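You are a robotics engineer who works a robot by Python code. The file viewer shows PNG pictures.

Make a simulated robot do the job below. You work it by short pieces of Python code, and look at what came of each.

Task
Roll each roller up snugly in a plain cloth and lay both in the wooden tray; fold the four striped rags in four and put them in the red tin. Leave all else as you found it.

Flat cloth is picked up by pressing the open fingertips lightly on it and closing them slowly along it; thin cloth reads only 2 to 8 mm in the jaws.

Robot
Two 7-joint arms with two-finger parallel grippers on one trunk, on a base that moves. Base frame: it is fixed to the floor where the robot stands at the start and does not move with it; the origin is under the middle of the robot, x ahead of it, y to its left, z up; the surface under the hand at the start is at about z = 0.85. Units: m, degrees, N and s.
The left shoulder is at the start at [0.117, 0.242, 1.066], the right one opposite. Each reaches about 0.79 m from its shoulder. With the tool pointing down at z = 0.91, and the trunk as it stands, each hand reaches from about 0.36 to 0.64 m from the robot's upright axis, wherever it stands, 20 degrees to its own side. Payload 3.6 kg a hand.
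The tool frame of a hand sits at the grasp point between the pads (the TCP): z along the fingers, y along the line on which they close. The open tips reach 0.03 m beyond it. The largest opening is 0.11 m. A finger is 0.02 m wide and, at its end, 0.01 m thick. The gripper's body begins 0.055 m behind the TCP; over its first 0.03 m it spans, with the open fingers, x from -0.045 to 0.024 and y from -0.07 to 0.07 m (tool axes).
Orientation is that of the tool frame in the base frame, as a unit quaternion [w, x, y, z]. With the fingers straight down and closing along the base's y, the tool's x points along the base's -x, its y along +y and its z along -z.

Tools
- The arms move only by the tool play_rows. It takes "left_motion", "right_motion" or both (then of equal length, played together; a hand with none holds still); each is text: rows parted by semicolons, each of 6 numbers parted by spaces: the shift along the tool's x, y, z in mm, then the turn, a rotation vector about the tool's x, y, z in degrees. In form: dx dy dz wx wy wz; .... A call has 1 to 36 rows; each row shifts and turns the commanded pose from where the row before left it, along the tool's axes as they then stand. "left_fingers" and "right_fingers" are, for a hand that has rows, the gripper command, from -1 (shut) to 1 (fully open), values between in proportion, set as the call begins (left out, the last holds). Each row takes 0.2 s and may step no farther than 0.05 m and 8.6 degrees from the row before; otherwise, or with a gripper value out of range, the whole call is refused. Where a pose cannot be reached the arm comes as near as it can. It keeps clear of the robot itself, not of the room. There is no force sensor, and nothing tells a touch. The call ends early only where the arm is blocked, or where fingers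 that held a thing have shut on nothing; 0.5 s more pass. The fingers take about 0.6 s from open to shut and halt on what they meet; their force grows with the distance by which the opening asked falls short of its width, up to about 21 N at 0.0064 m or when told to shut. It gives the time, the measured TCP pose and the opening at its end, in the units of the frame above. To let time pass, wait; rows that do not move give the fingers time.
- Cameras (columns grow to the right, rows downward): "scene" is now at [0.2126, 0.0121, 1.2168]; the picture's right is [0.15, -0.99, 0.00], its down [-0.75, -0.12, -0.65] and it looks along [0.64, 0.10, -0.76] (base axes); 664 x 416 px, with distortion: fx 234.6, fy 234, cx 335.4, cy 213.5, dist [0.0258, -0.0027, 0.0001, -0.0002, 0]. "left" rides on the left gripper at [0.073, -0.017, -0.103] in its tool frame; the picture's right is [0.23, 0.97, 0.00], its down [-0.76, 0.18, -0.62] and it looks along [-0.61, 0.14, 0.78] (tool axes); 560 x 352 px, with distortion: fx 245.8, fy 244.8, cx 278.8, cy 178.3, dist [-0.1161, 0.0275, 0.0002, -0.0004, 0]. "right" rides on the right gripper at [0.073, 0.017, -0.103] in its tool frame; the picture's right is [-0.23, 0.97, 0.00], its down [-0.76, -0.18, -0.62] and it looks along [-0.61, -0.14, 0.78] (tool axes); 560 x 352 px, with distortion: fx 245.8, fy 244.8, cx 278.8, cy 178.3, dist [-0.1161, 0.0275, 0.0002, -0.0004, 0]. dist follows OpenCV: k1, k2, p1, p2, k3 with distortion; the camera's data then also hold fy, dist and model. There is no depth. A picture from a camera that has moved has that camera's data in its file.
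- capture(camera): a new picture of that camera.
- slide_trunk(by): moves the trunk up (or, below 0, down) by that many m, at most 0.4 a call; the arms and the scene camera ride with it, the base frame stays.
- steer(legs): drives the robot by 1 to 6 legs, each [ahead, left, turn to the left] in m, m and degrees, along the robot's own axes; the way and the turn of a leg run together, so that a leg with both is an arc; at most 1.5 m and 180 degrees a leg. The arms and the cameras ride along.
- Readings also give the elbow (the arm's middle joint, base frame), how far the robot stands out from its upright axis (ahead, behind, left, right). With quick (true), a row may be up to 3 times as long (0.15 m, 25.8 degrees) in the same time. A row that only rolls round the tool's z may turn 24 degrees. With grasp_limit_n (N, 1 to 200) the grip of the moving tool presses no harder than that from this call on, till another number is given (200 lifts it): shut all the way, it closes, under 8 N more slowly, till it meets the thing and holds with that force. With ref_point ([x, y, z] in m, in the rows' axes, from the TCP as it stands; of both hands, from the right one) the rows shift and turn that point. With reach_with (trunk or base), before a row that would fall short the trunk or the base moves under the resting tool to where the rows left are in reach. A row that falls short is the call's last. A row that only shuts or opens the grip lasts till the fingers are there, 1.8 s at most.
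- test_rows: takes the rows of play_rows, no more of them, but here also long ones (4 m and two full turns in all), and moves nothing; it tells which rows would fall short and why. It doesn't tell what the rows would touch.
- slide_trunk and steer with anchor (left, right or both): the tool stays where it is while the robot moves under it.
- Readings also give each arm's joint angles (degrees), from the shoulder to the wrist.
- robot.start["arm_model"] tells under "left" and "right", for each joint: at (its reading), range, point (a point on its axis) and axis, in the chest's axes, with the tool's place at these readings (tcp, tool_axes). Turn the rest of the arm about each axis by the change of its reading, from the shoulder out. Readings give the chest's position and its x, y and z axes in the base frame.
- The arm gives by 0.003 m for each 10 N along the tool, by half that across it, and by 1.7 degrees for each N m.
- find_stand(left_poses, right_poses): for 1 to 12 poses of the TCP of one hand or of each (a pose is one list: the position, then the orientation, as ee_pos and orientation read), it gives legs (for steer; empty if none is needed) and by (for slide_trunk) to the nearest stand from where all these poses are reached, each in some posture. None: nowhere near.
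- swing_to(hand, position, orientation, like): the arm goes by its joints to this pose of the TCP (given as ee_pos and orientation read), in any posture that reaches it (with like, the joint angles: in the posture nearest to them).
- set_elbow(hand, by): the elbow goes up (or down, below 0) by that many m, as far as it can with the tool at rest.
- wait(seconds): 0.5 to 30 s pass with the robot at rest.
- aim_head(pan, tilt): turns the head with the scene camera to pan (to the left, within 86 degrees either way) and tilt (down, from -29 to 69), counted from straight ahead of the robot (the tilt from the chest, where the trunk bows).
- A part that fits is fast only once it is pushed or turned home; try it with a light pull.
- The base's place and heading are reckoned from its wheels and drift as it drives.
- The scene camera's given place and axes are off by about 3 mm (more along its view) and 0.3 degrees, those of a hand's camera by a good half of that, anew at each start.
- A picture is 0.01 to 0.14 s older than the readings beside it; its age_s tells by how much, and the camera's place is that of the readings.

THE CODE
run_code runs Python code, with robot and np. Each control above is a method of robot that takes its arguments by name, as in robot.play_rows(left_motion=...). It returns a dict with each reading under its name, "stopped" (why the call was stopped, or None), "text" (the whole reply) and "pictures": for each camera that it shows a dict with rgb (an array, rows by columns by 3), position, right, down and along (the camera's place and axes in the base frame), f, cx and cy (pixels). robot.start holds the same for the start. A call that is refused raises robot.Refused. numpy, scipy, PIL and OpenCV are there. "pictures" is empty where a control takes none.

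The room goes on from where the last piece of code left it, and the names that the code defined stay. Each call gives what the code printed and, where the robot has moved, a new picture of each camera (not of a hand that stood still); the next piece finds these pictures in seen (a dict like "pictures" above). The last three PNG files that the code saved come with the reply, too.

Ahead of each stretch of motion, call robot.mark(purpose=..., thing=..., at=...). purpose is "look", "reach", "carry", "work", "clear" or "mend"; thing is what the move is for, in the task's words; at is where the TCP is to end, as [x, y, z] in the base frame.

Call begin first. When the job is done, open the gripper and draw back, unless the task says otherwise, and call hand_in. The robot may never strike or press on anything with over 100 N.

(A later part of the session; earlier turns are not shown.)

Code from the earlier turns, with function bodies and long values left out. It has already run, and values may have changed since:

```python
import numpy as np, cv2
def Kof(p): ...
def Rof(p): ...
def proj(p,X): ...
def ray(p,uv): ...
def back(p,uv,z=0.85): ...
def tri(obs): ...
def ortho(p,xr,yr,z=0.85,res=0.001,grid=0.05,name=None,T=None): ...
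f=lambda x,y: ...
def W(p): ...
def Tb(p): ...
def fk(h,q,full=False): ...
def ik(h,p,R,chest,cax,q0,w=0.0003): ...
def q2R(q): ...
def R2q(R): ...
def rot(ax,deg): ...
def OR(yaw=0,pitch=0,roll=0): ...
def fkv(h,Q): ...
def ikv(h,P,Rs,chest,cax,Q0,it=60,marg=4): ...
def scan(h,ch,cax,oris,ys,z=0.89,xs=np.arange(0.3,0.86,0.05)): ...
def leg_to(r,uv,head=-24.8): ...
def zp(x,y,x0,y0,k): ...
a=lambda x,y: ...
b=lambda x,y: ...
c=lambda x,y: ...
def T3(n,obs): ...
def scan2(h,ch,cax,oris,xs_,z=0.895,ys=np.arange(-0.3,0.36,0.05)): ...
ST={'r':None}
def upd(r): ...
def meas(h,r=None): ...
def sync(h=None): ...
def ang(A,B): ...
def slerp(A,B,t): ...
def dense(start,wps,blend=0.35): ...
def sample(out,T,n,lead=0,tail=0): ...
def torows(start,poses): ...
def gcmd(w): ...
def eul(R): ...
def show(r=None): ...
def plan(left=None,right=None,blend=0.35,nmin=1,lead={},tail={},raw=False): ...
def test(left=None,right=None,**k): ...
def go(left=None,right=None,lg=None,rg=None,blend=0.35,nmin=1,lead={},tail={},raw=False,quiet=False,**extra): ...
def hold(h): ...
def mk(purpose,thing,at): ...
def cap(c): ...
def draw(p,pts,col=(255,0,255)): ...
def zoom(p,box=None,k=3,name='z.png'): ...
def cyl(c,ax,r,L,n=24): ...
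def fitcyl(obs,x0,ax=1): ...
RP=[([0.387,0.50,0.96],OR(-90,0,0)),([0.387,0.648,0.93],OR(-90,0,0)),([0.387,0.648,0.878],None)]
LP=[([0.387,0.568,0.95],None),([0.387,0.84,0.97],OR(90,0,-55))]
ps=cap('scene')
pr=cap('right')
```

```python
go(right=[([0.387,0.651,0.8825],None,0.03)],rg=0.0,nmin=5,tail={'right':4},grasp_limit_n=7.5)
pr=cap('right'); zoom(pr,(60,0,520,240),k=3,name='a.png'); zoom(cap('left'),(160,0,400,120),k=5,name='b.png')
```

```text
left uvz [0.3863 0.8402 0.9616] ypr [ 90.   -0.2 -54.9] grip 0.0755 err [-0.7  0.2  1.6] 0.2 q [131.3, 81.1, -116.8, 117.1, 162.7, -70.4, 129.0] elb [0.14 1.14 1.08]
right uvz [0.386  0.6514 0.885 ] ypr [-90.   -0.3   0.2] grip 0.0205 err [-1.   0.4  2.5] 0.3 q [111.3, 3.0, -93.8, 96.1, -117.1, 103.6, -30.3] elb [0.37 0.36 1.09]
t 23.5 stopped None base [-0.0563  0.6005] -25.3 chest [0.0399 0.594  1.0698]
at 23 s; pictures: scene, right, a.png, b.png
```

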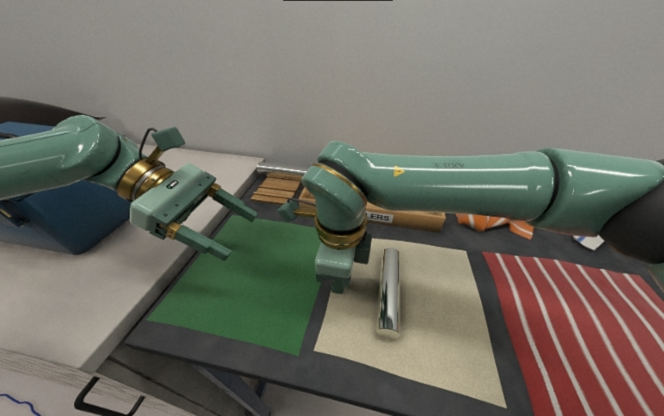

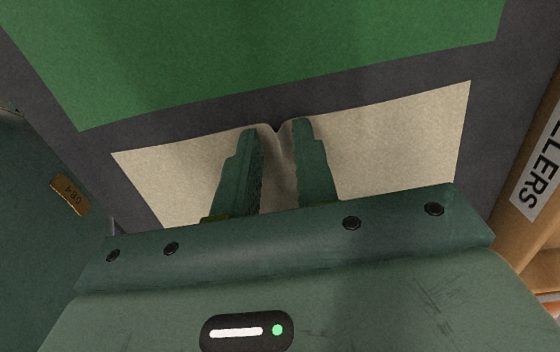

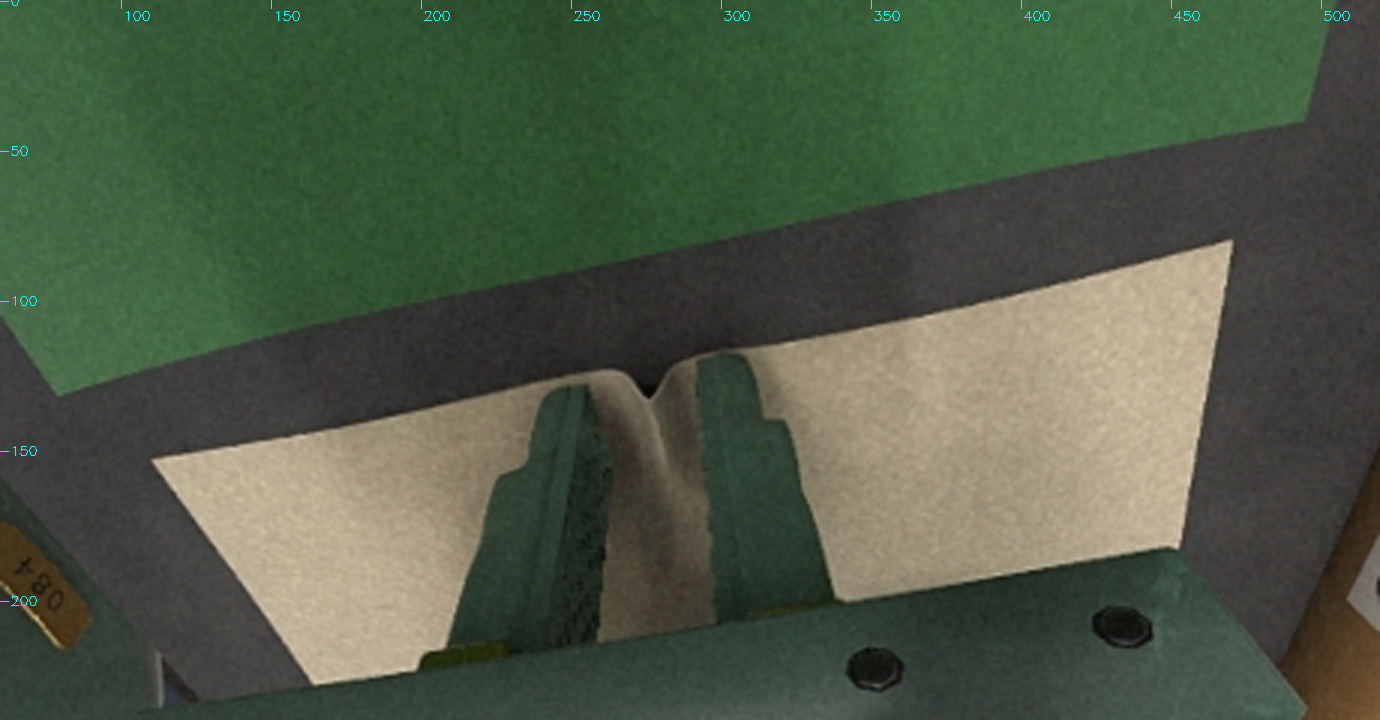

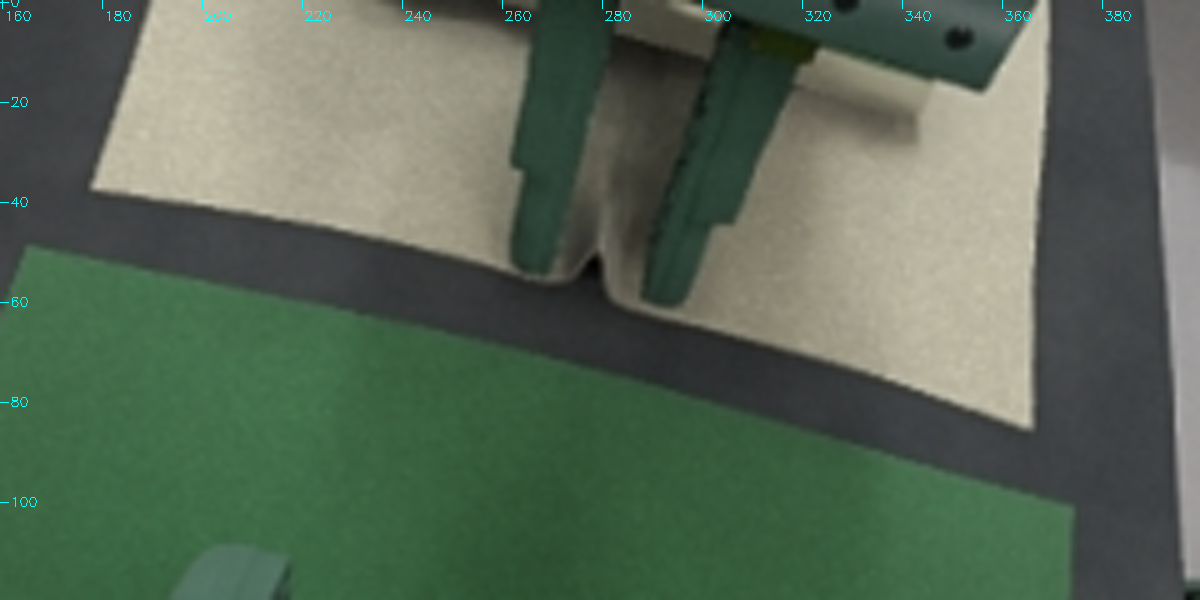

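```python
go(right=[([0.387,0.651,0.883],None,0.03)],rg=0.0,nmin=3,grasp_limit_n=200)
pr=cap('right'); zoom(pr,(60,0,520,240),k=3,name='a.png'); zoom(cap('left'),(160,0,400,120),k=5,name='b.png')
```

```text
left uvz [0.3867 0.8403 0.9614] ypr [ 90.   -0.2 -54.9] grip 0.0755 err [-0.3  0.3  1.4] 0.2 q [131.4, 81.1, -116.7, 117.2, 162.7, -70.4, 129.1] elb [0.14 1.14 1.08]
right uvz [0.3867 0.6516 0.8851] ypr [-90.   -0.2   0.1] grip 0.0022 err [-0.3  0.6  2.1] 0.2 q [111.3, 2.9, -93.8, 96.0, -117.1, 103.6, -30.4] elb [0.37 0.36 1.09]
t 24.7 stopped None base [-0.0562  0.6004] -25.3 chest [0.0404 0.5942 1.07  ]
at 25 s; pictures: scene, right, a.png, b.png
```

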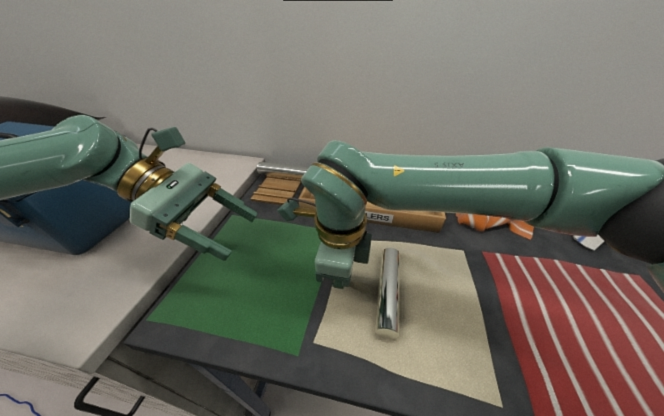

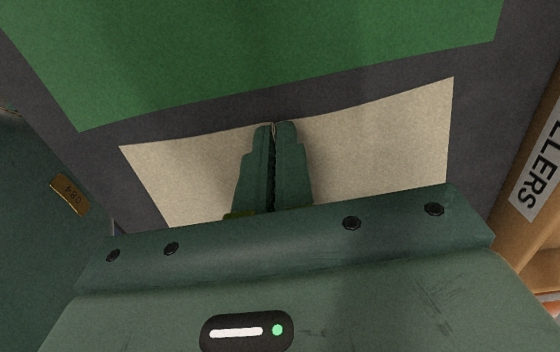

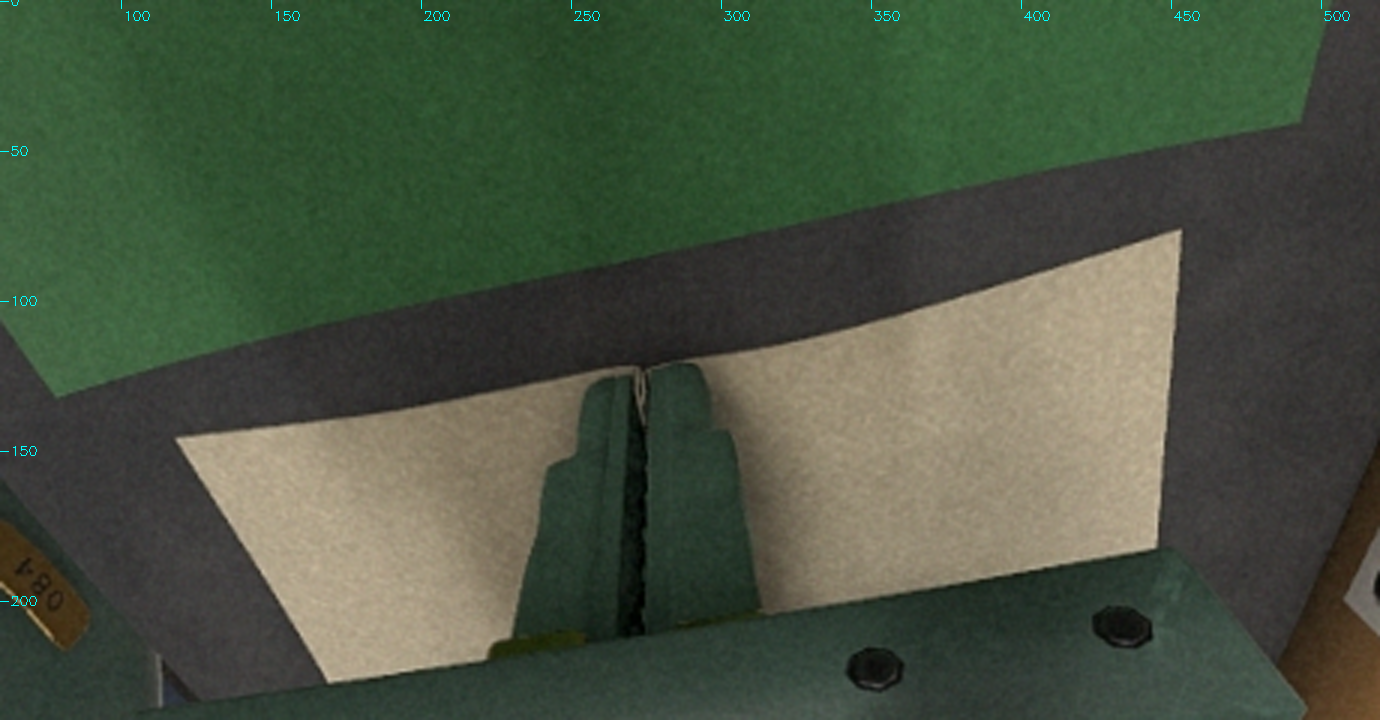

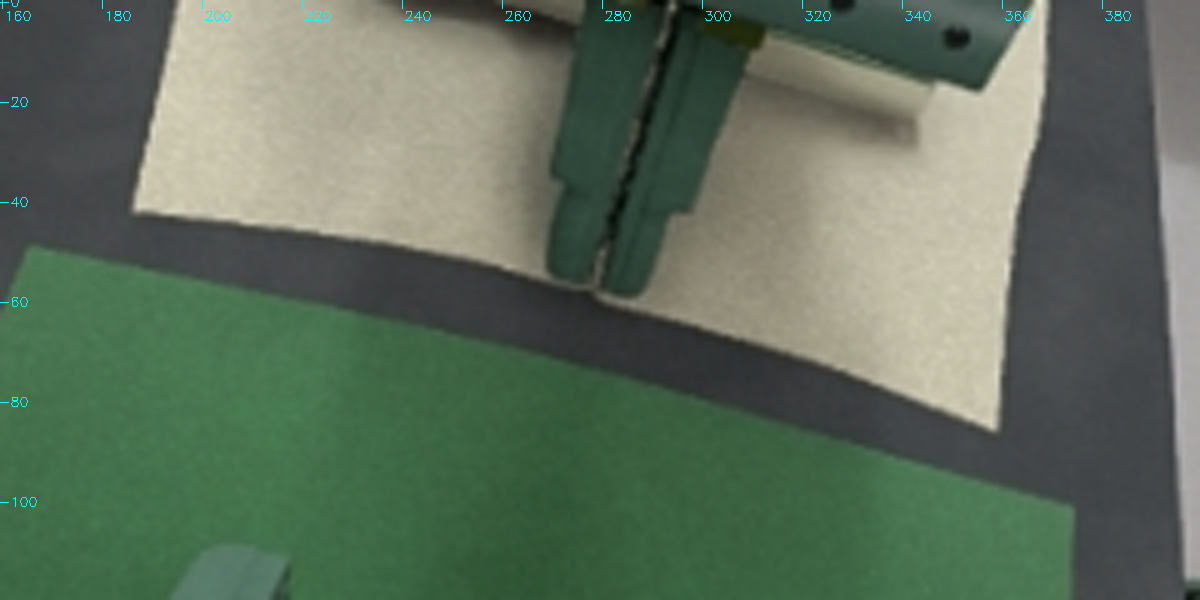

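```python
def tcp_for(E,R,off): return np.array(E)-R@np.array(off)
def drape(Cv,Cz,u,l0,sg,ths,rolls,yaw,Rr=0.019,slack=0.002):
    w=[]
    for th,ro in zip(ths,rolls):
        t=np.radians(th); l=l0-Rr*t-slack
        E=[u,Cv+sg*(Rr*np.sin(t)+l*np.cos(t)),Cz-Rr*np.cos(t)+l*np.sin(t)]
        R=OR(yaw,0,sg*ro); w.append((tcp_for(E,R,[-0.01,0,0.03]),R,0.08))
    return w
w=drape(0.566,0.874,0.387,0.075,1,[20,45,70,95,120,145],[3,10,18,26,34,42],-90)
for x in w: print(x[0])
mk('work','cream cloth over the roller',w[-1][0])
go(right=w)
ps=cap('scene'); zoom(ps,(280,180,540,416),k=4,name='a.png'); zoom(cap('left'),(140,0,420,120),k=4,name='b.png')
```

```text
[0.387  0.6433 0.9093]
[0.387  0.6251 0.9329]
[0.387  0.6011 0.9459]
[0.387  0.5771 0.9483]
[0.387  0.5574 0.9427]
[0.387  0.5438 0.9328]
left uvz [0.3867 0.8402 0.9614] ypr [ 90.   -0.2 -54.9] grip 0.0755 err [-0.3  0.2  1.4] 0.2 q [131.4, 81.2, -116.7, 117.2, 162.7, -70.4, 129.1] elb [0.14 1.14 1.08]
right uvz [0.3867 0.5431 0.9339] ypr [-90.    0.3  42.3] grip 0.0022 err [-0.3 -0.8  1.1] 0.4 q [89.0, 44.4, -68.4, 123.8, -105.6, 74.8, -35.9] elb [0.29 0.15 1.  ]
t 27.2 stopped None base [-0.0562  0.6004] -25.3 chest [0.0404 0.5941 1.07  ]
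at 27 s; pictures: scene, right, a.png, b.png
```

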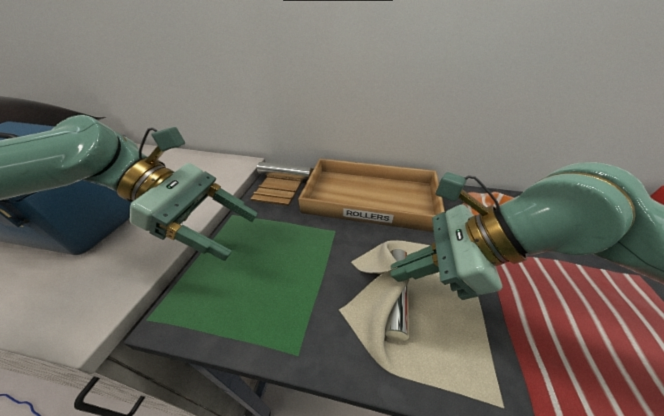

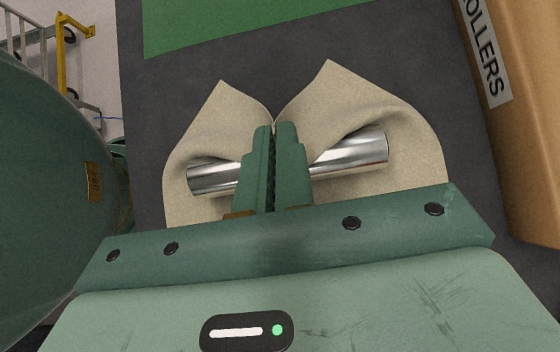

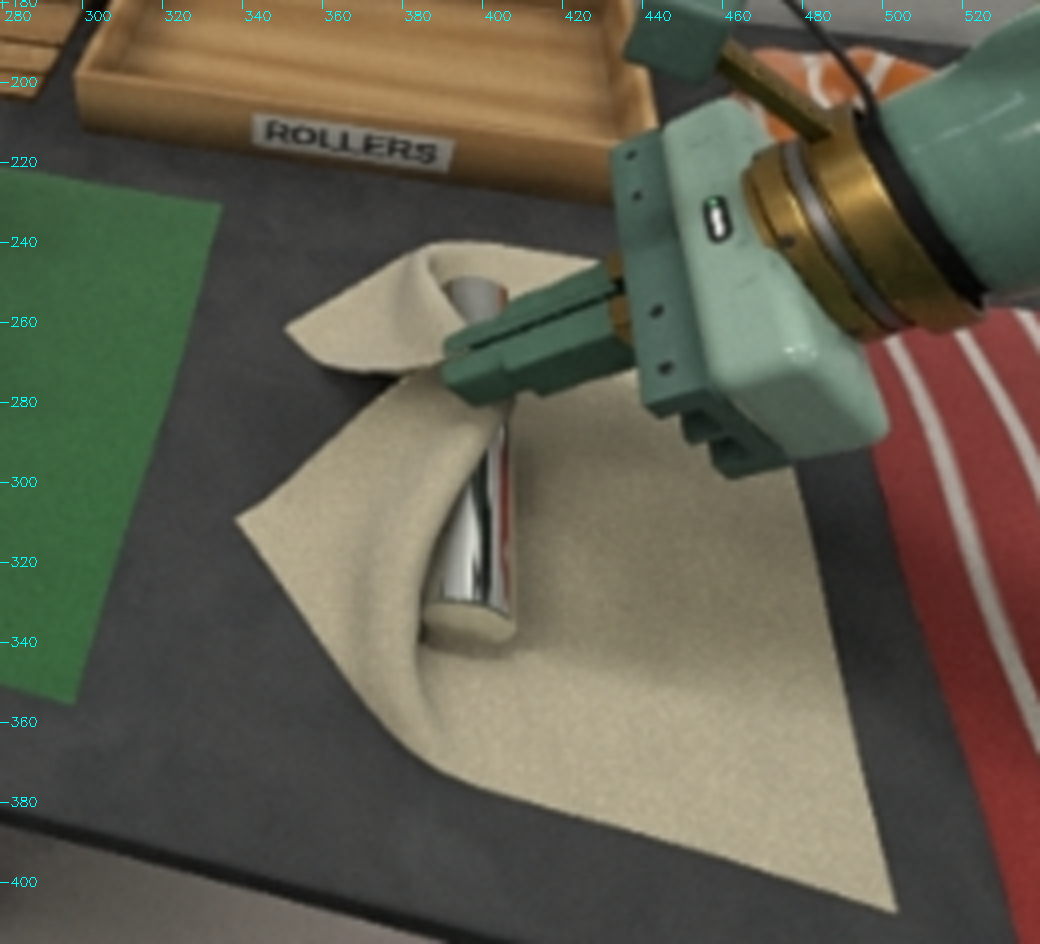

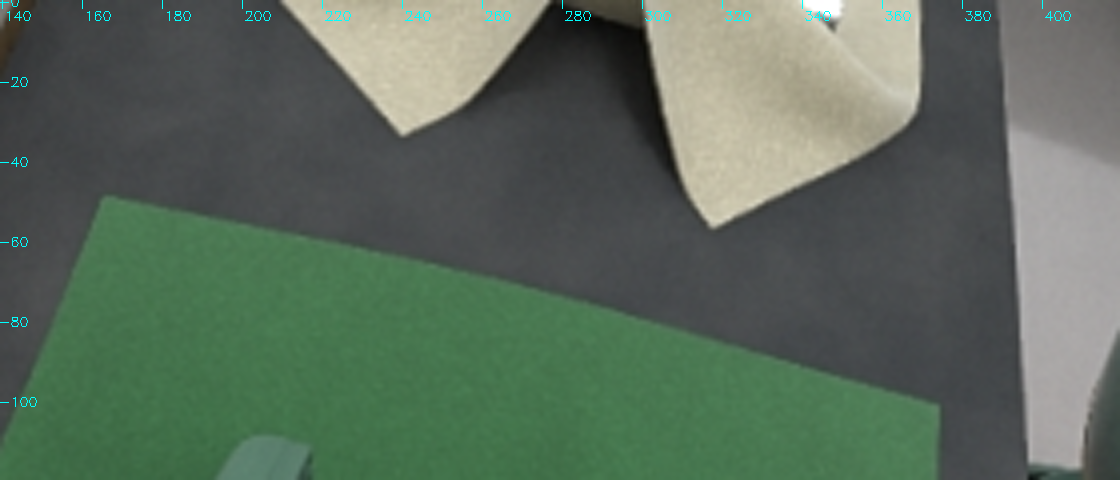

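```python
w=drape(0.558,0.874,0.387,0.083,1,[120,95,70,45,20],[34,26,18,10,3],-90)+[([0.387,0.653,0.889],OR(-90,0,0),0.08)]
mk('mend','edge of cream cloth',w[-1][0])
go(right=w)
ps=cap('scene'); zoom(ps,(280,180,540,416),k=4,name='a.png'); zoom(cap('right'),k=2,name='b.png')
```

```text
left uvz [0.3868 0.8402 0.9613] ypr [ 90.   -0.2 -54.9] grip 0.0755 err [-0.2  0.2  1.3] 0.2 q [131.4, 81.1, -116.7, 117.2, 162.7, -70.4, 129.1] elb [0.14 1.14 1.08]
right uvz [0.3864 0.6533 0.8899] ypr [-90.2   0.1   0.1] grip 0.0022 err [-0.6  0.3  0.9] 0.2 q [112.3, 2.6, -93.9, 95.9, -116.3, 103.4, -29.8] elb [0.37 0.36 1.1 ]
t 29.7 stopped None base [-0.0562  0.6004] -25.3 chest [0.0405 0.5942 1.07  ]
at 30 s; pictures: scene, right, a.png, b.png
```

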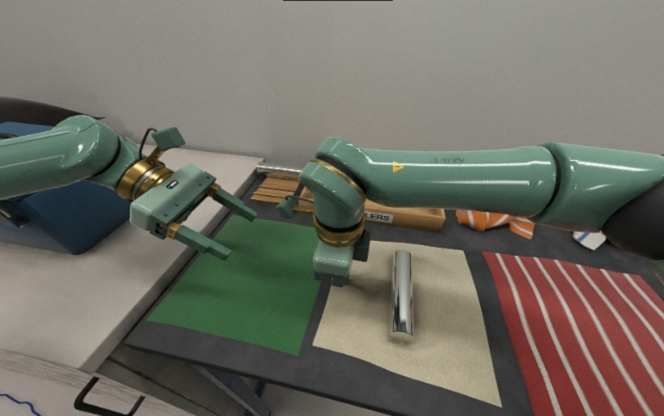

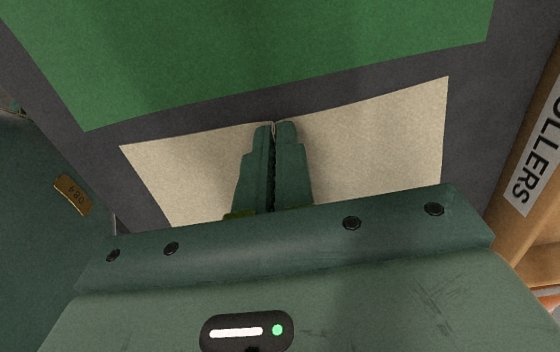

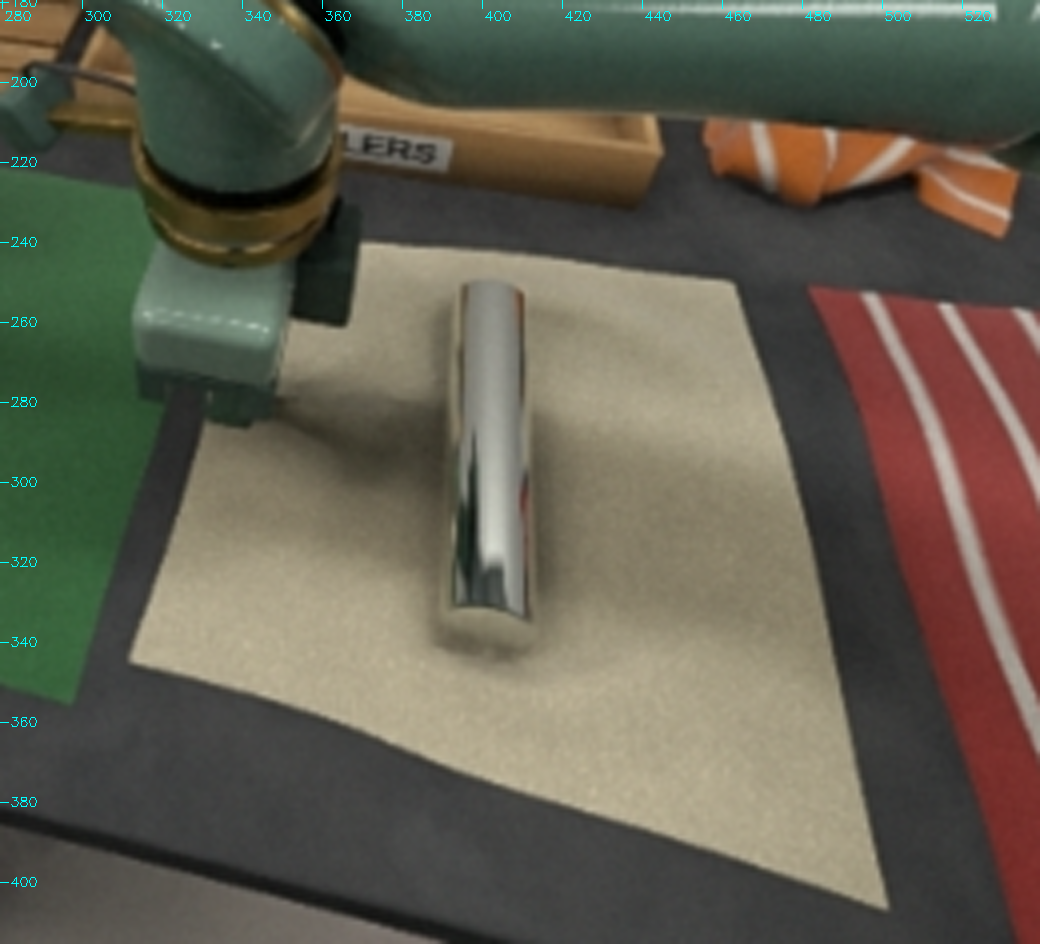

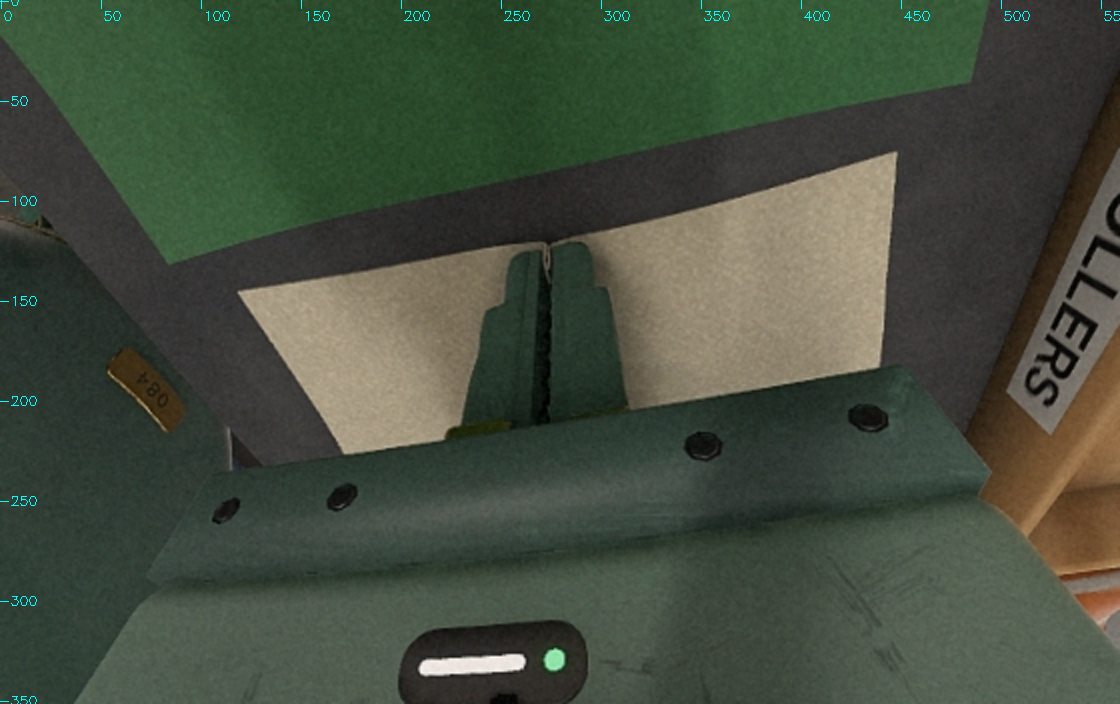

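```python
go(right=[([0.387,0.653,0.8835],None,0.04)],quiet=True)
go(right=hold('right'),rg=0.042)
ps=cap('scene'); pr=cap('right')
ortho(ps,(0.22,0.56),(0.36,0.72),z=0.851,res=0.0004,T=W,name='a.png'); ortho(pr,(0.22,0.56),(0.56,0.72),z=0.854,res=0.0004,T=W,name='b.png')
for ly,ry in ((45,-45),(0,-90),(60,-60)):
    test(left=[([0.49,0.66,0.94],OR(ly,0,0)),([0.49,0.645,0.883],None),([0.49,0.60,0.96],None),([0.49,0.51,0.90],None)],right=[([0.285,0.645,0.93],OR(ry,0,0)),([0.285,0.645,0.883],None),([0.285,0.60,0.96],None),([0.285,0.51,0.90],None)])
```

```text
left uvz [0.3868 0.8403 0.9612] ypr [ 90.   -0.2 -54.9] grip 0.0755 err [-0.2  0.3  1.2] 0.2 q [131.3, 81.1, -116.8, 117.1, 162.7, -70.4, 129.0] elb [0.14 1.14 1.08]
right uvz [0.386  0.6535 0.8851] ypr [-90.2  -0.1   0.2] grip 0.0422 err [-1.   0.5  1.6] 0.3 q [111.8, 2.6, -94.2, 95.9, -116.5, 103.0, -29.6] elb [0.37 0.36 1.1 ]
t 31.1 stopped None base [-0.0562  0.6004] -25.3 chest [0.0405 0.5943 1.07  ]
14 rows: every row is in reach
18 rows: every row is in reach
13 rows: every row is in reach
at 31 s; pictures: scene, right, a.png, b.png
```

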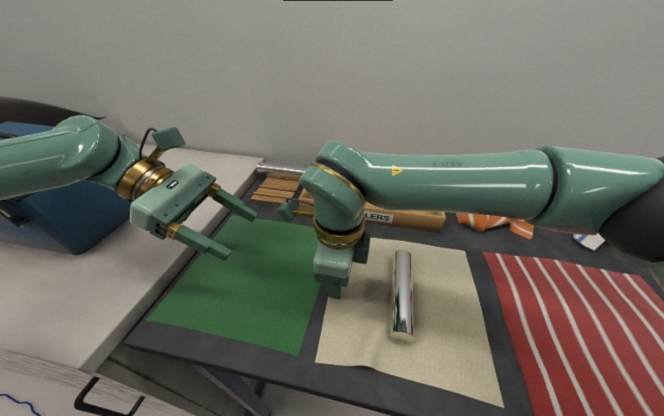

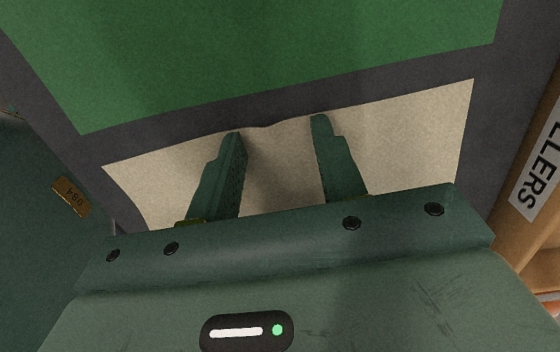

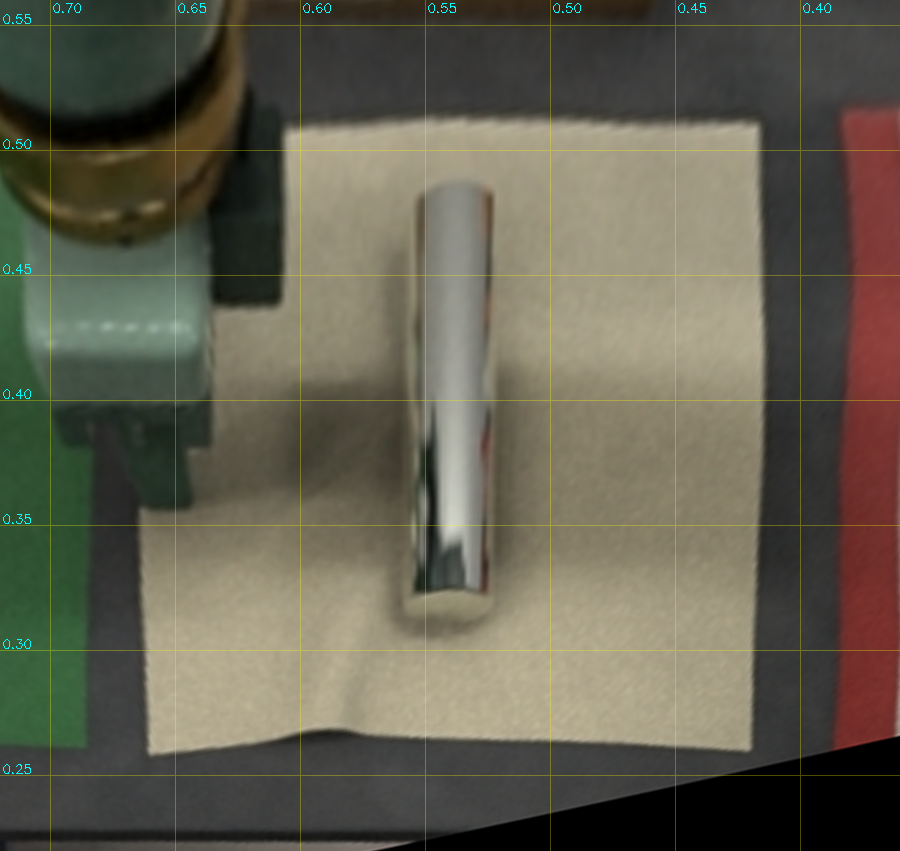

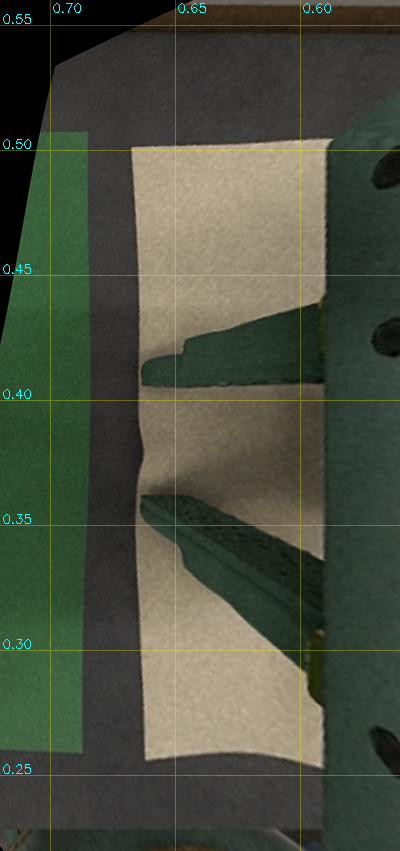

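```python
LW=[([0.46,0.76,0.96],OR(80,0,-25)),([0.478,0.652,0.93],OR(75,0,0)),([0.478,0.650,0.897],None,0.1)]
RW=[([0.385,0.653,0.915],None,0.1),([0.286,0.648,0.92],OR(-75,0,0),0.15),([0.284,0.647,0.897],None,0.1)]
test(left=LW+[([0.464,0.65,0.883],None),([0.464,0.60,0.96],None),([0.464,0.51,0.92],None)],right=RW+[([0.298,0.647,0.883],None),([0.298,0.60,0.96],None),([0.298,0.51,0.92],None)])
mk('reach','left corners of cream cloth',[0.478,0.650,0.883])
go(left=LW,right=RW,lg=0.034,rg=0.04,tail={'right':3})
pl=cap('left'); pr=cap('right'); zoom(pl,k=2,name='a.png'); zoom(pr,k=2,name='b.png')
```

```text
13 rows: every row is in reach
left uvz [0.478  0.6501 0.898 ] ypr [75.2  0.1  0.1] grip 0.0339 err [0.  0.1 1. ] 0.2 q [134.1, 13.0, -124.4, 92.7, 140.8, -76.2, 161.4] elb [0.34 0.88 1.2 ]
right uvz [0.2831 0.6465 0.8976] ypr [-74.9   0.1  -0. ] grip 0.039 err [-0.9 -0.5  0.6] 0.2 q [112.6, 1.5, -91.0, 114.9, -116.9, 104.5, -25.2] elb [0.37 0.37 1.1 ]
t 33.6 stopped None base [-0.0562  0.6004] -25.3 chest [0.0396 0.5941 1.0712]
at 34 s; pictures: scene, right, left, a.png, b.png
```

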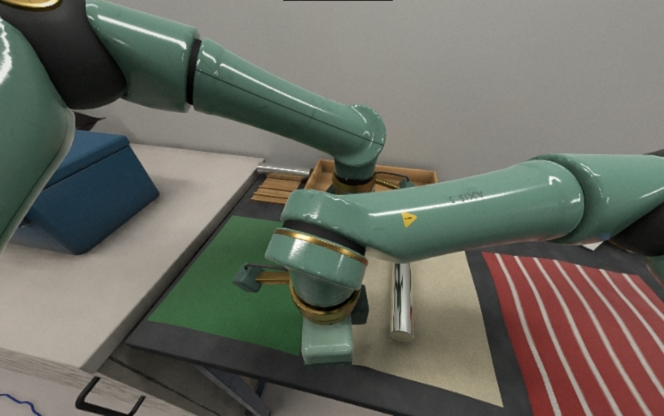

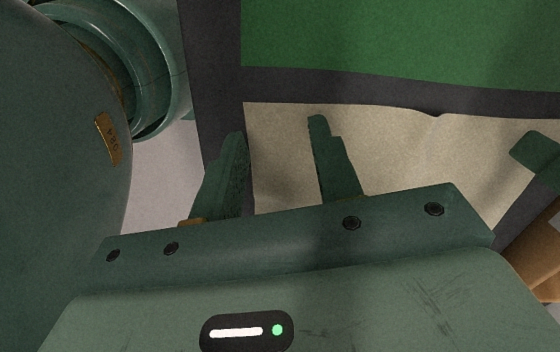

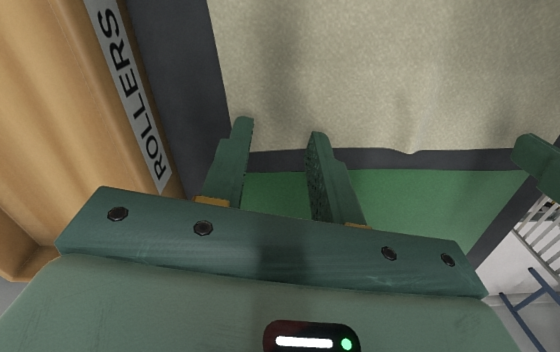

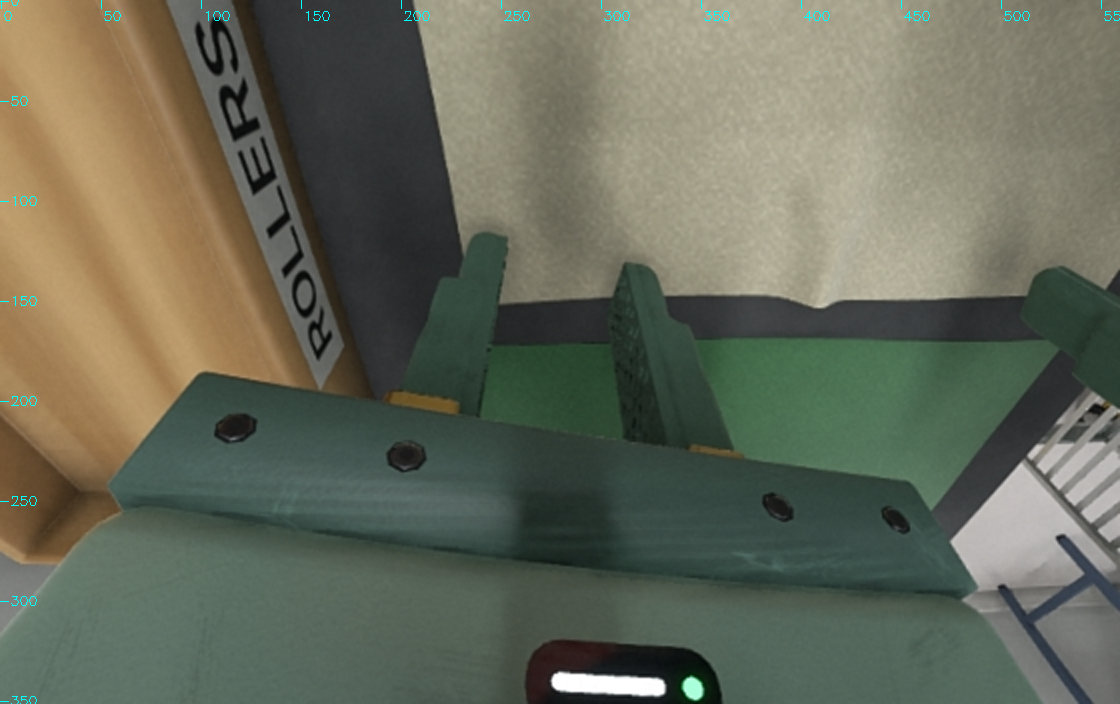

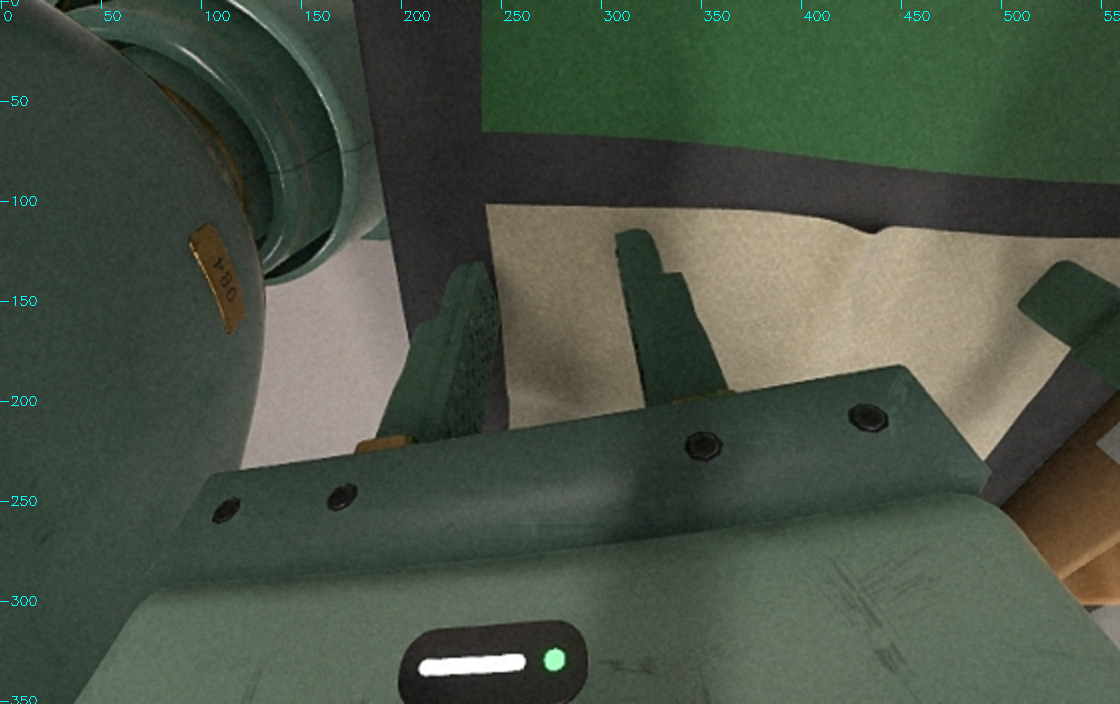

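```python
src5=r'''
def tips(p,R,w,dz=0.03):
    out=[]
    for sg in (1,-1):
        for x in np.linspace(-0.01,0.01,5):
            for y in (0,0.01): out.append(p+R@np.array([x,sg*(w/2+y),dz]))
    return out
def draw2(p,*groups):
    q=dict(p); q['marks']=[]
    for g,col in zip(groups,[(255,0,255),(255,255,0),(0,255,255),(255,255,255)]):
        q['marks']+=[(proj(p,W(x))[0],col) for x in g]
    return q
def land(h,p,box=(150,40,410,220),k=4,name='a.png',z=0.884,at=None):
    pp,R=meas(h); w=ST['r'][h+'_grip_width']; t=np.array([*(at if at is not None else pp[:2]),z])
    zoom(draw2(p,tips(t,R,w),tips(pp,R,w)),box,k,name)
'''
open('h5.py','w').write(src5); exec(src5)
land('left',pl,name='a.png'); land('right',pr,name='b.png')
print(Tb(back(pr,[(242.5,101.8)],0.854)),Tb(back(pl,[(230,125),(250,151.5),(340,147.5)],0.854)))
```

```text
[[0.2593 0.6647 0.854 ]] [[0.5083 0.6468 0.854 ]
 [0.4972 0.6678 0.854 ]
 [0.4341 0.6662 0.854 ]]
at 34 s; pictures: a.png, b.png
```

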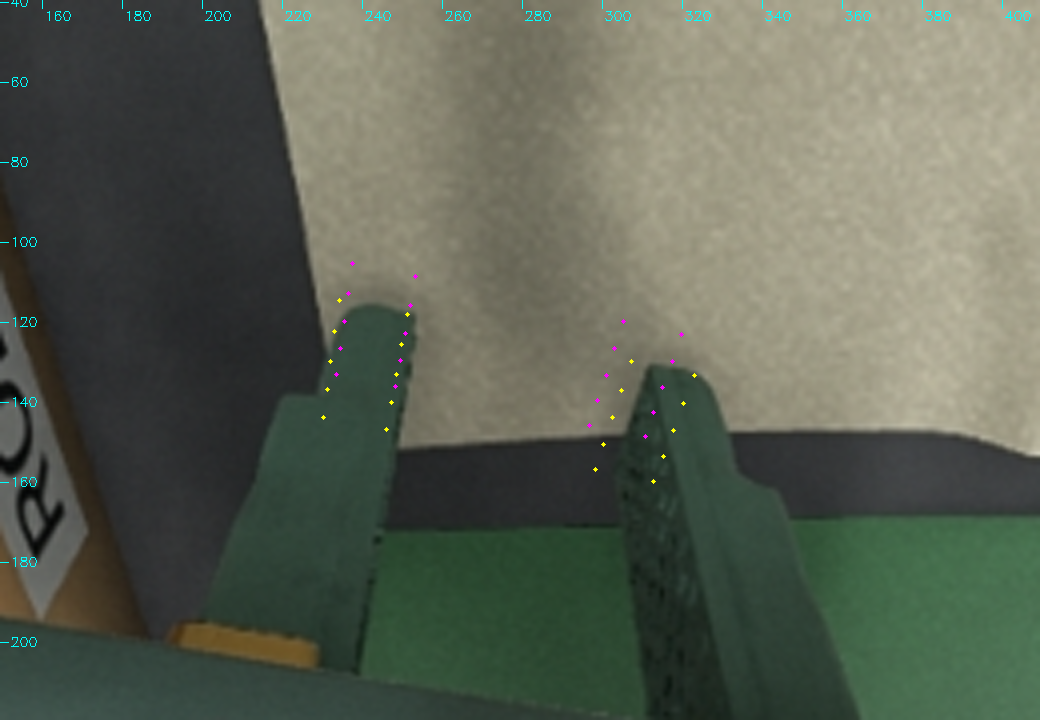

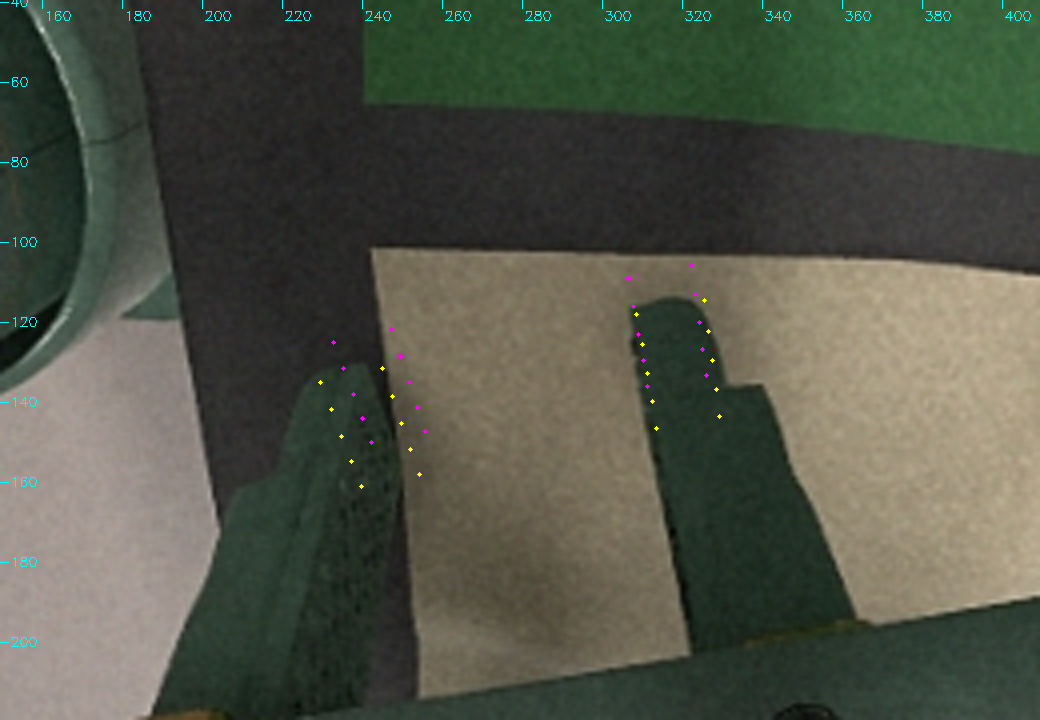

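```python
go(left=[([0.478,0.650,0.8828],None,0.04),([0.466,0.650,0.8828],None,0.04)],right=[([0.292,0.648,0.892],None,0.06),([0.292,0.648,0.883],None,0.04),([0.304,0.648,0.883],None,0.04)],rg=0.035,blend=0.0,nmin=5)
go(left=hold('left'),right=hold('right'),lg=0,rg=0,grasp_limit_n=20)
pl=cap('left'); pr=cap('right'); zoom(pl,(100,0,560,240),k=2.5,name='a.png'); zoom(pr,(100,0,560,240),k=2.5,name='b.png')
```

```text
left uvz [0.4655 0.6499 0.8839] ypr [75.2  0.2  0.1] grip 0.0339 err [-0.5 -0.1  1.1] 0.3 q [133.7, 13.2, -125.2, 96.1, 137.8, -73.1, 163.3] elb [0.34 0.88 1.2 ]
right uvz [0.3036 0.6484 0.8843] ypr [-74.9  -0.2  -0.1] grip 0.0352 err [-0.4  0.4  1.3] 0.2 q [111.6, 2.1, -93.2, 111.6, -117.3, 102.6, -28.5] elb [0.37 0.37 1.1 ]
t 35.0 stopped None base [-0.0562  0.6004] -25.3 chest [0.0396 0.5941 1.0712]
left uvz [0.4657 0.6498 0.8839] ypr [75.2  0.2  0. ] grip 0.0016 err [-0.3 -0.2  1.1] 0.3 q [133.7, 13.2, -125.2, 96.0, 137.9, -73.2, 163.3] elb [0.34 0.88 1.2 ]
right uvz [0.3033 0.6481 0.8843] ypr [-74.9   0.2   0.1] grip 0.0061 err [-0.7  0.1  1.3] 0.2 q [111.7, 2.2, -93.2, 111.9, -117.7, 102.5, -28.1] elb [0.37 0.37 1.1 ]
t 40.2 stopped None base [-0.0562  0.6004] -25.3 chest [0.0396 0.594  1.0712]
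at 40 s; pictures: scene, right, left, a.png, b.png
```

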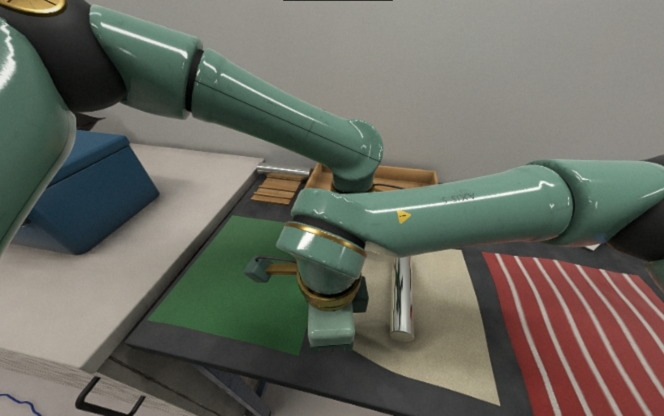

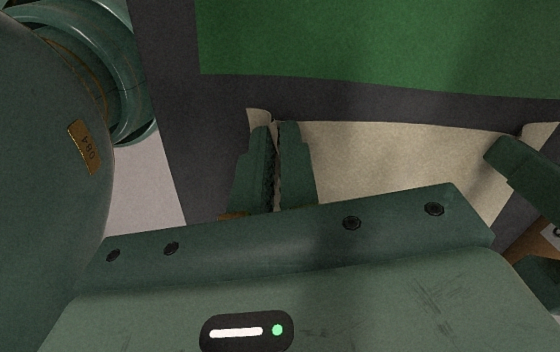

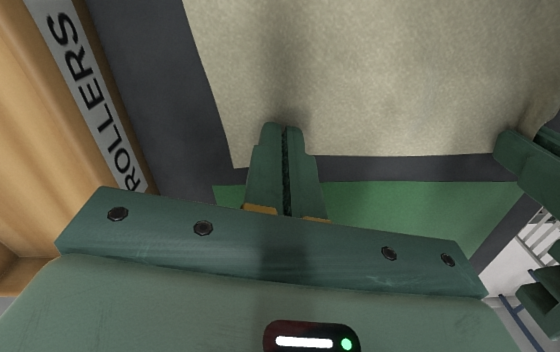

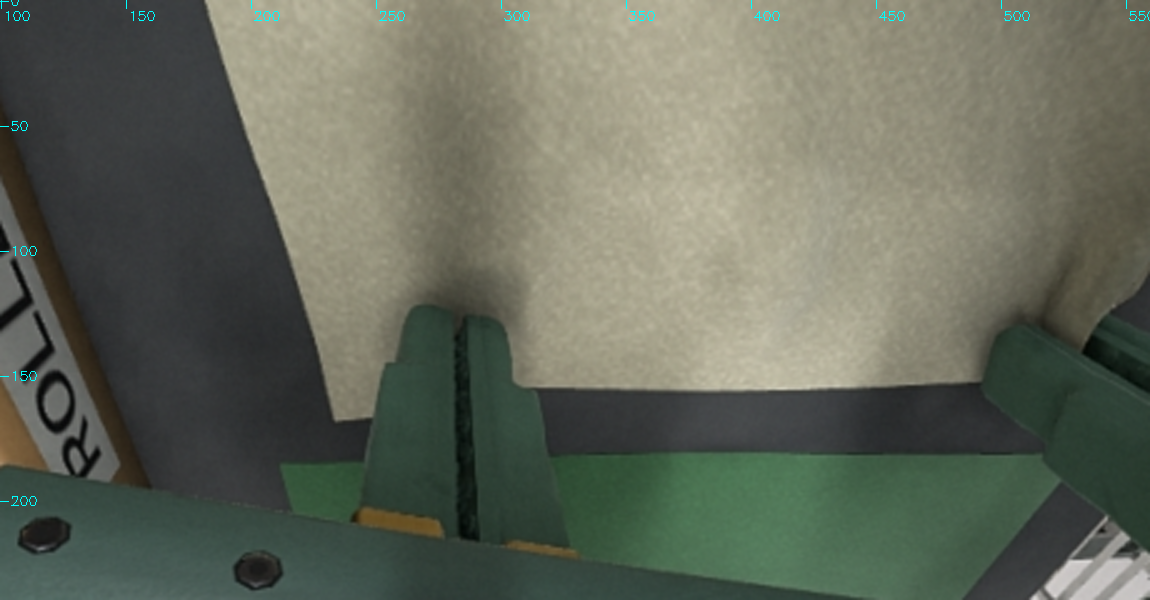

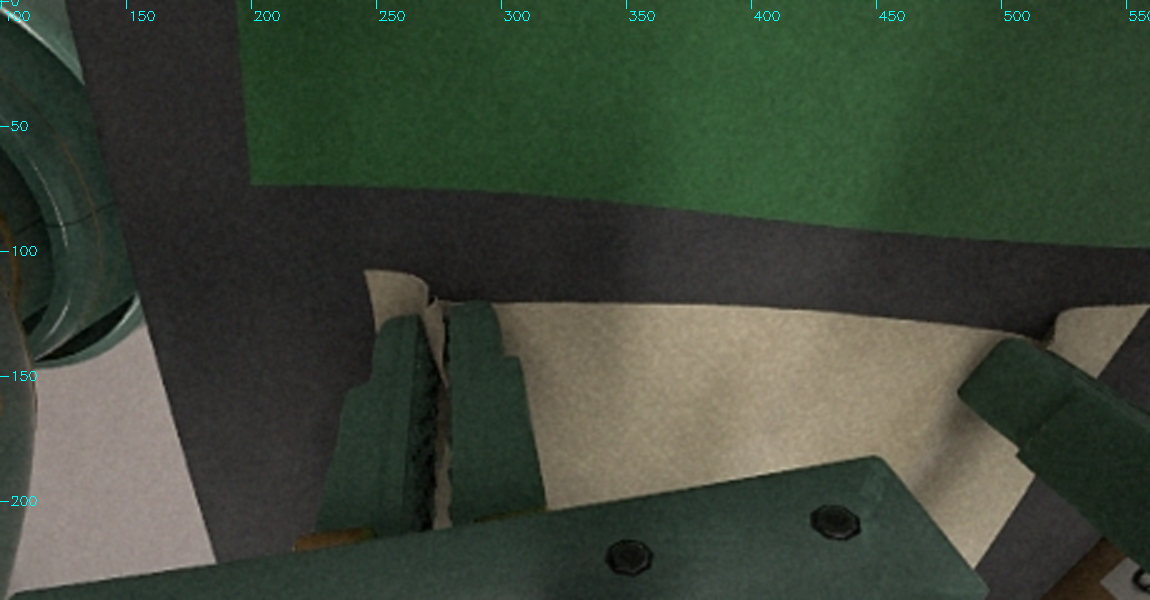

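```python
zoom(pr,(470,100,560,180),k=10,name='a.png'); zoom(pl,(220,90,340,190),k=8,name='b.png'); print(pr['age_s'],pl['age_s'])
```

```text
0.018 0.04
at 40 s; pictures: a.png, b.png
```

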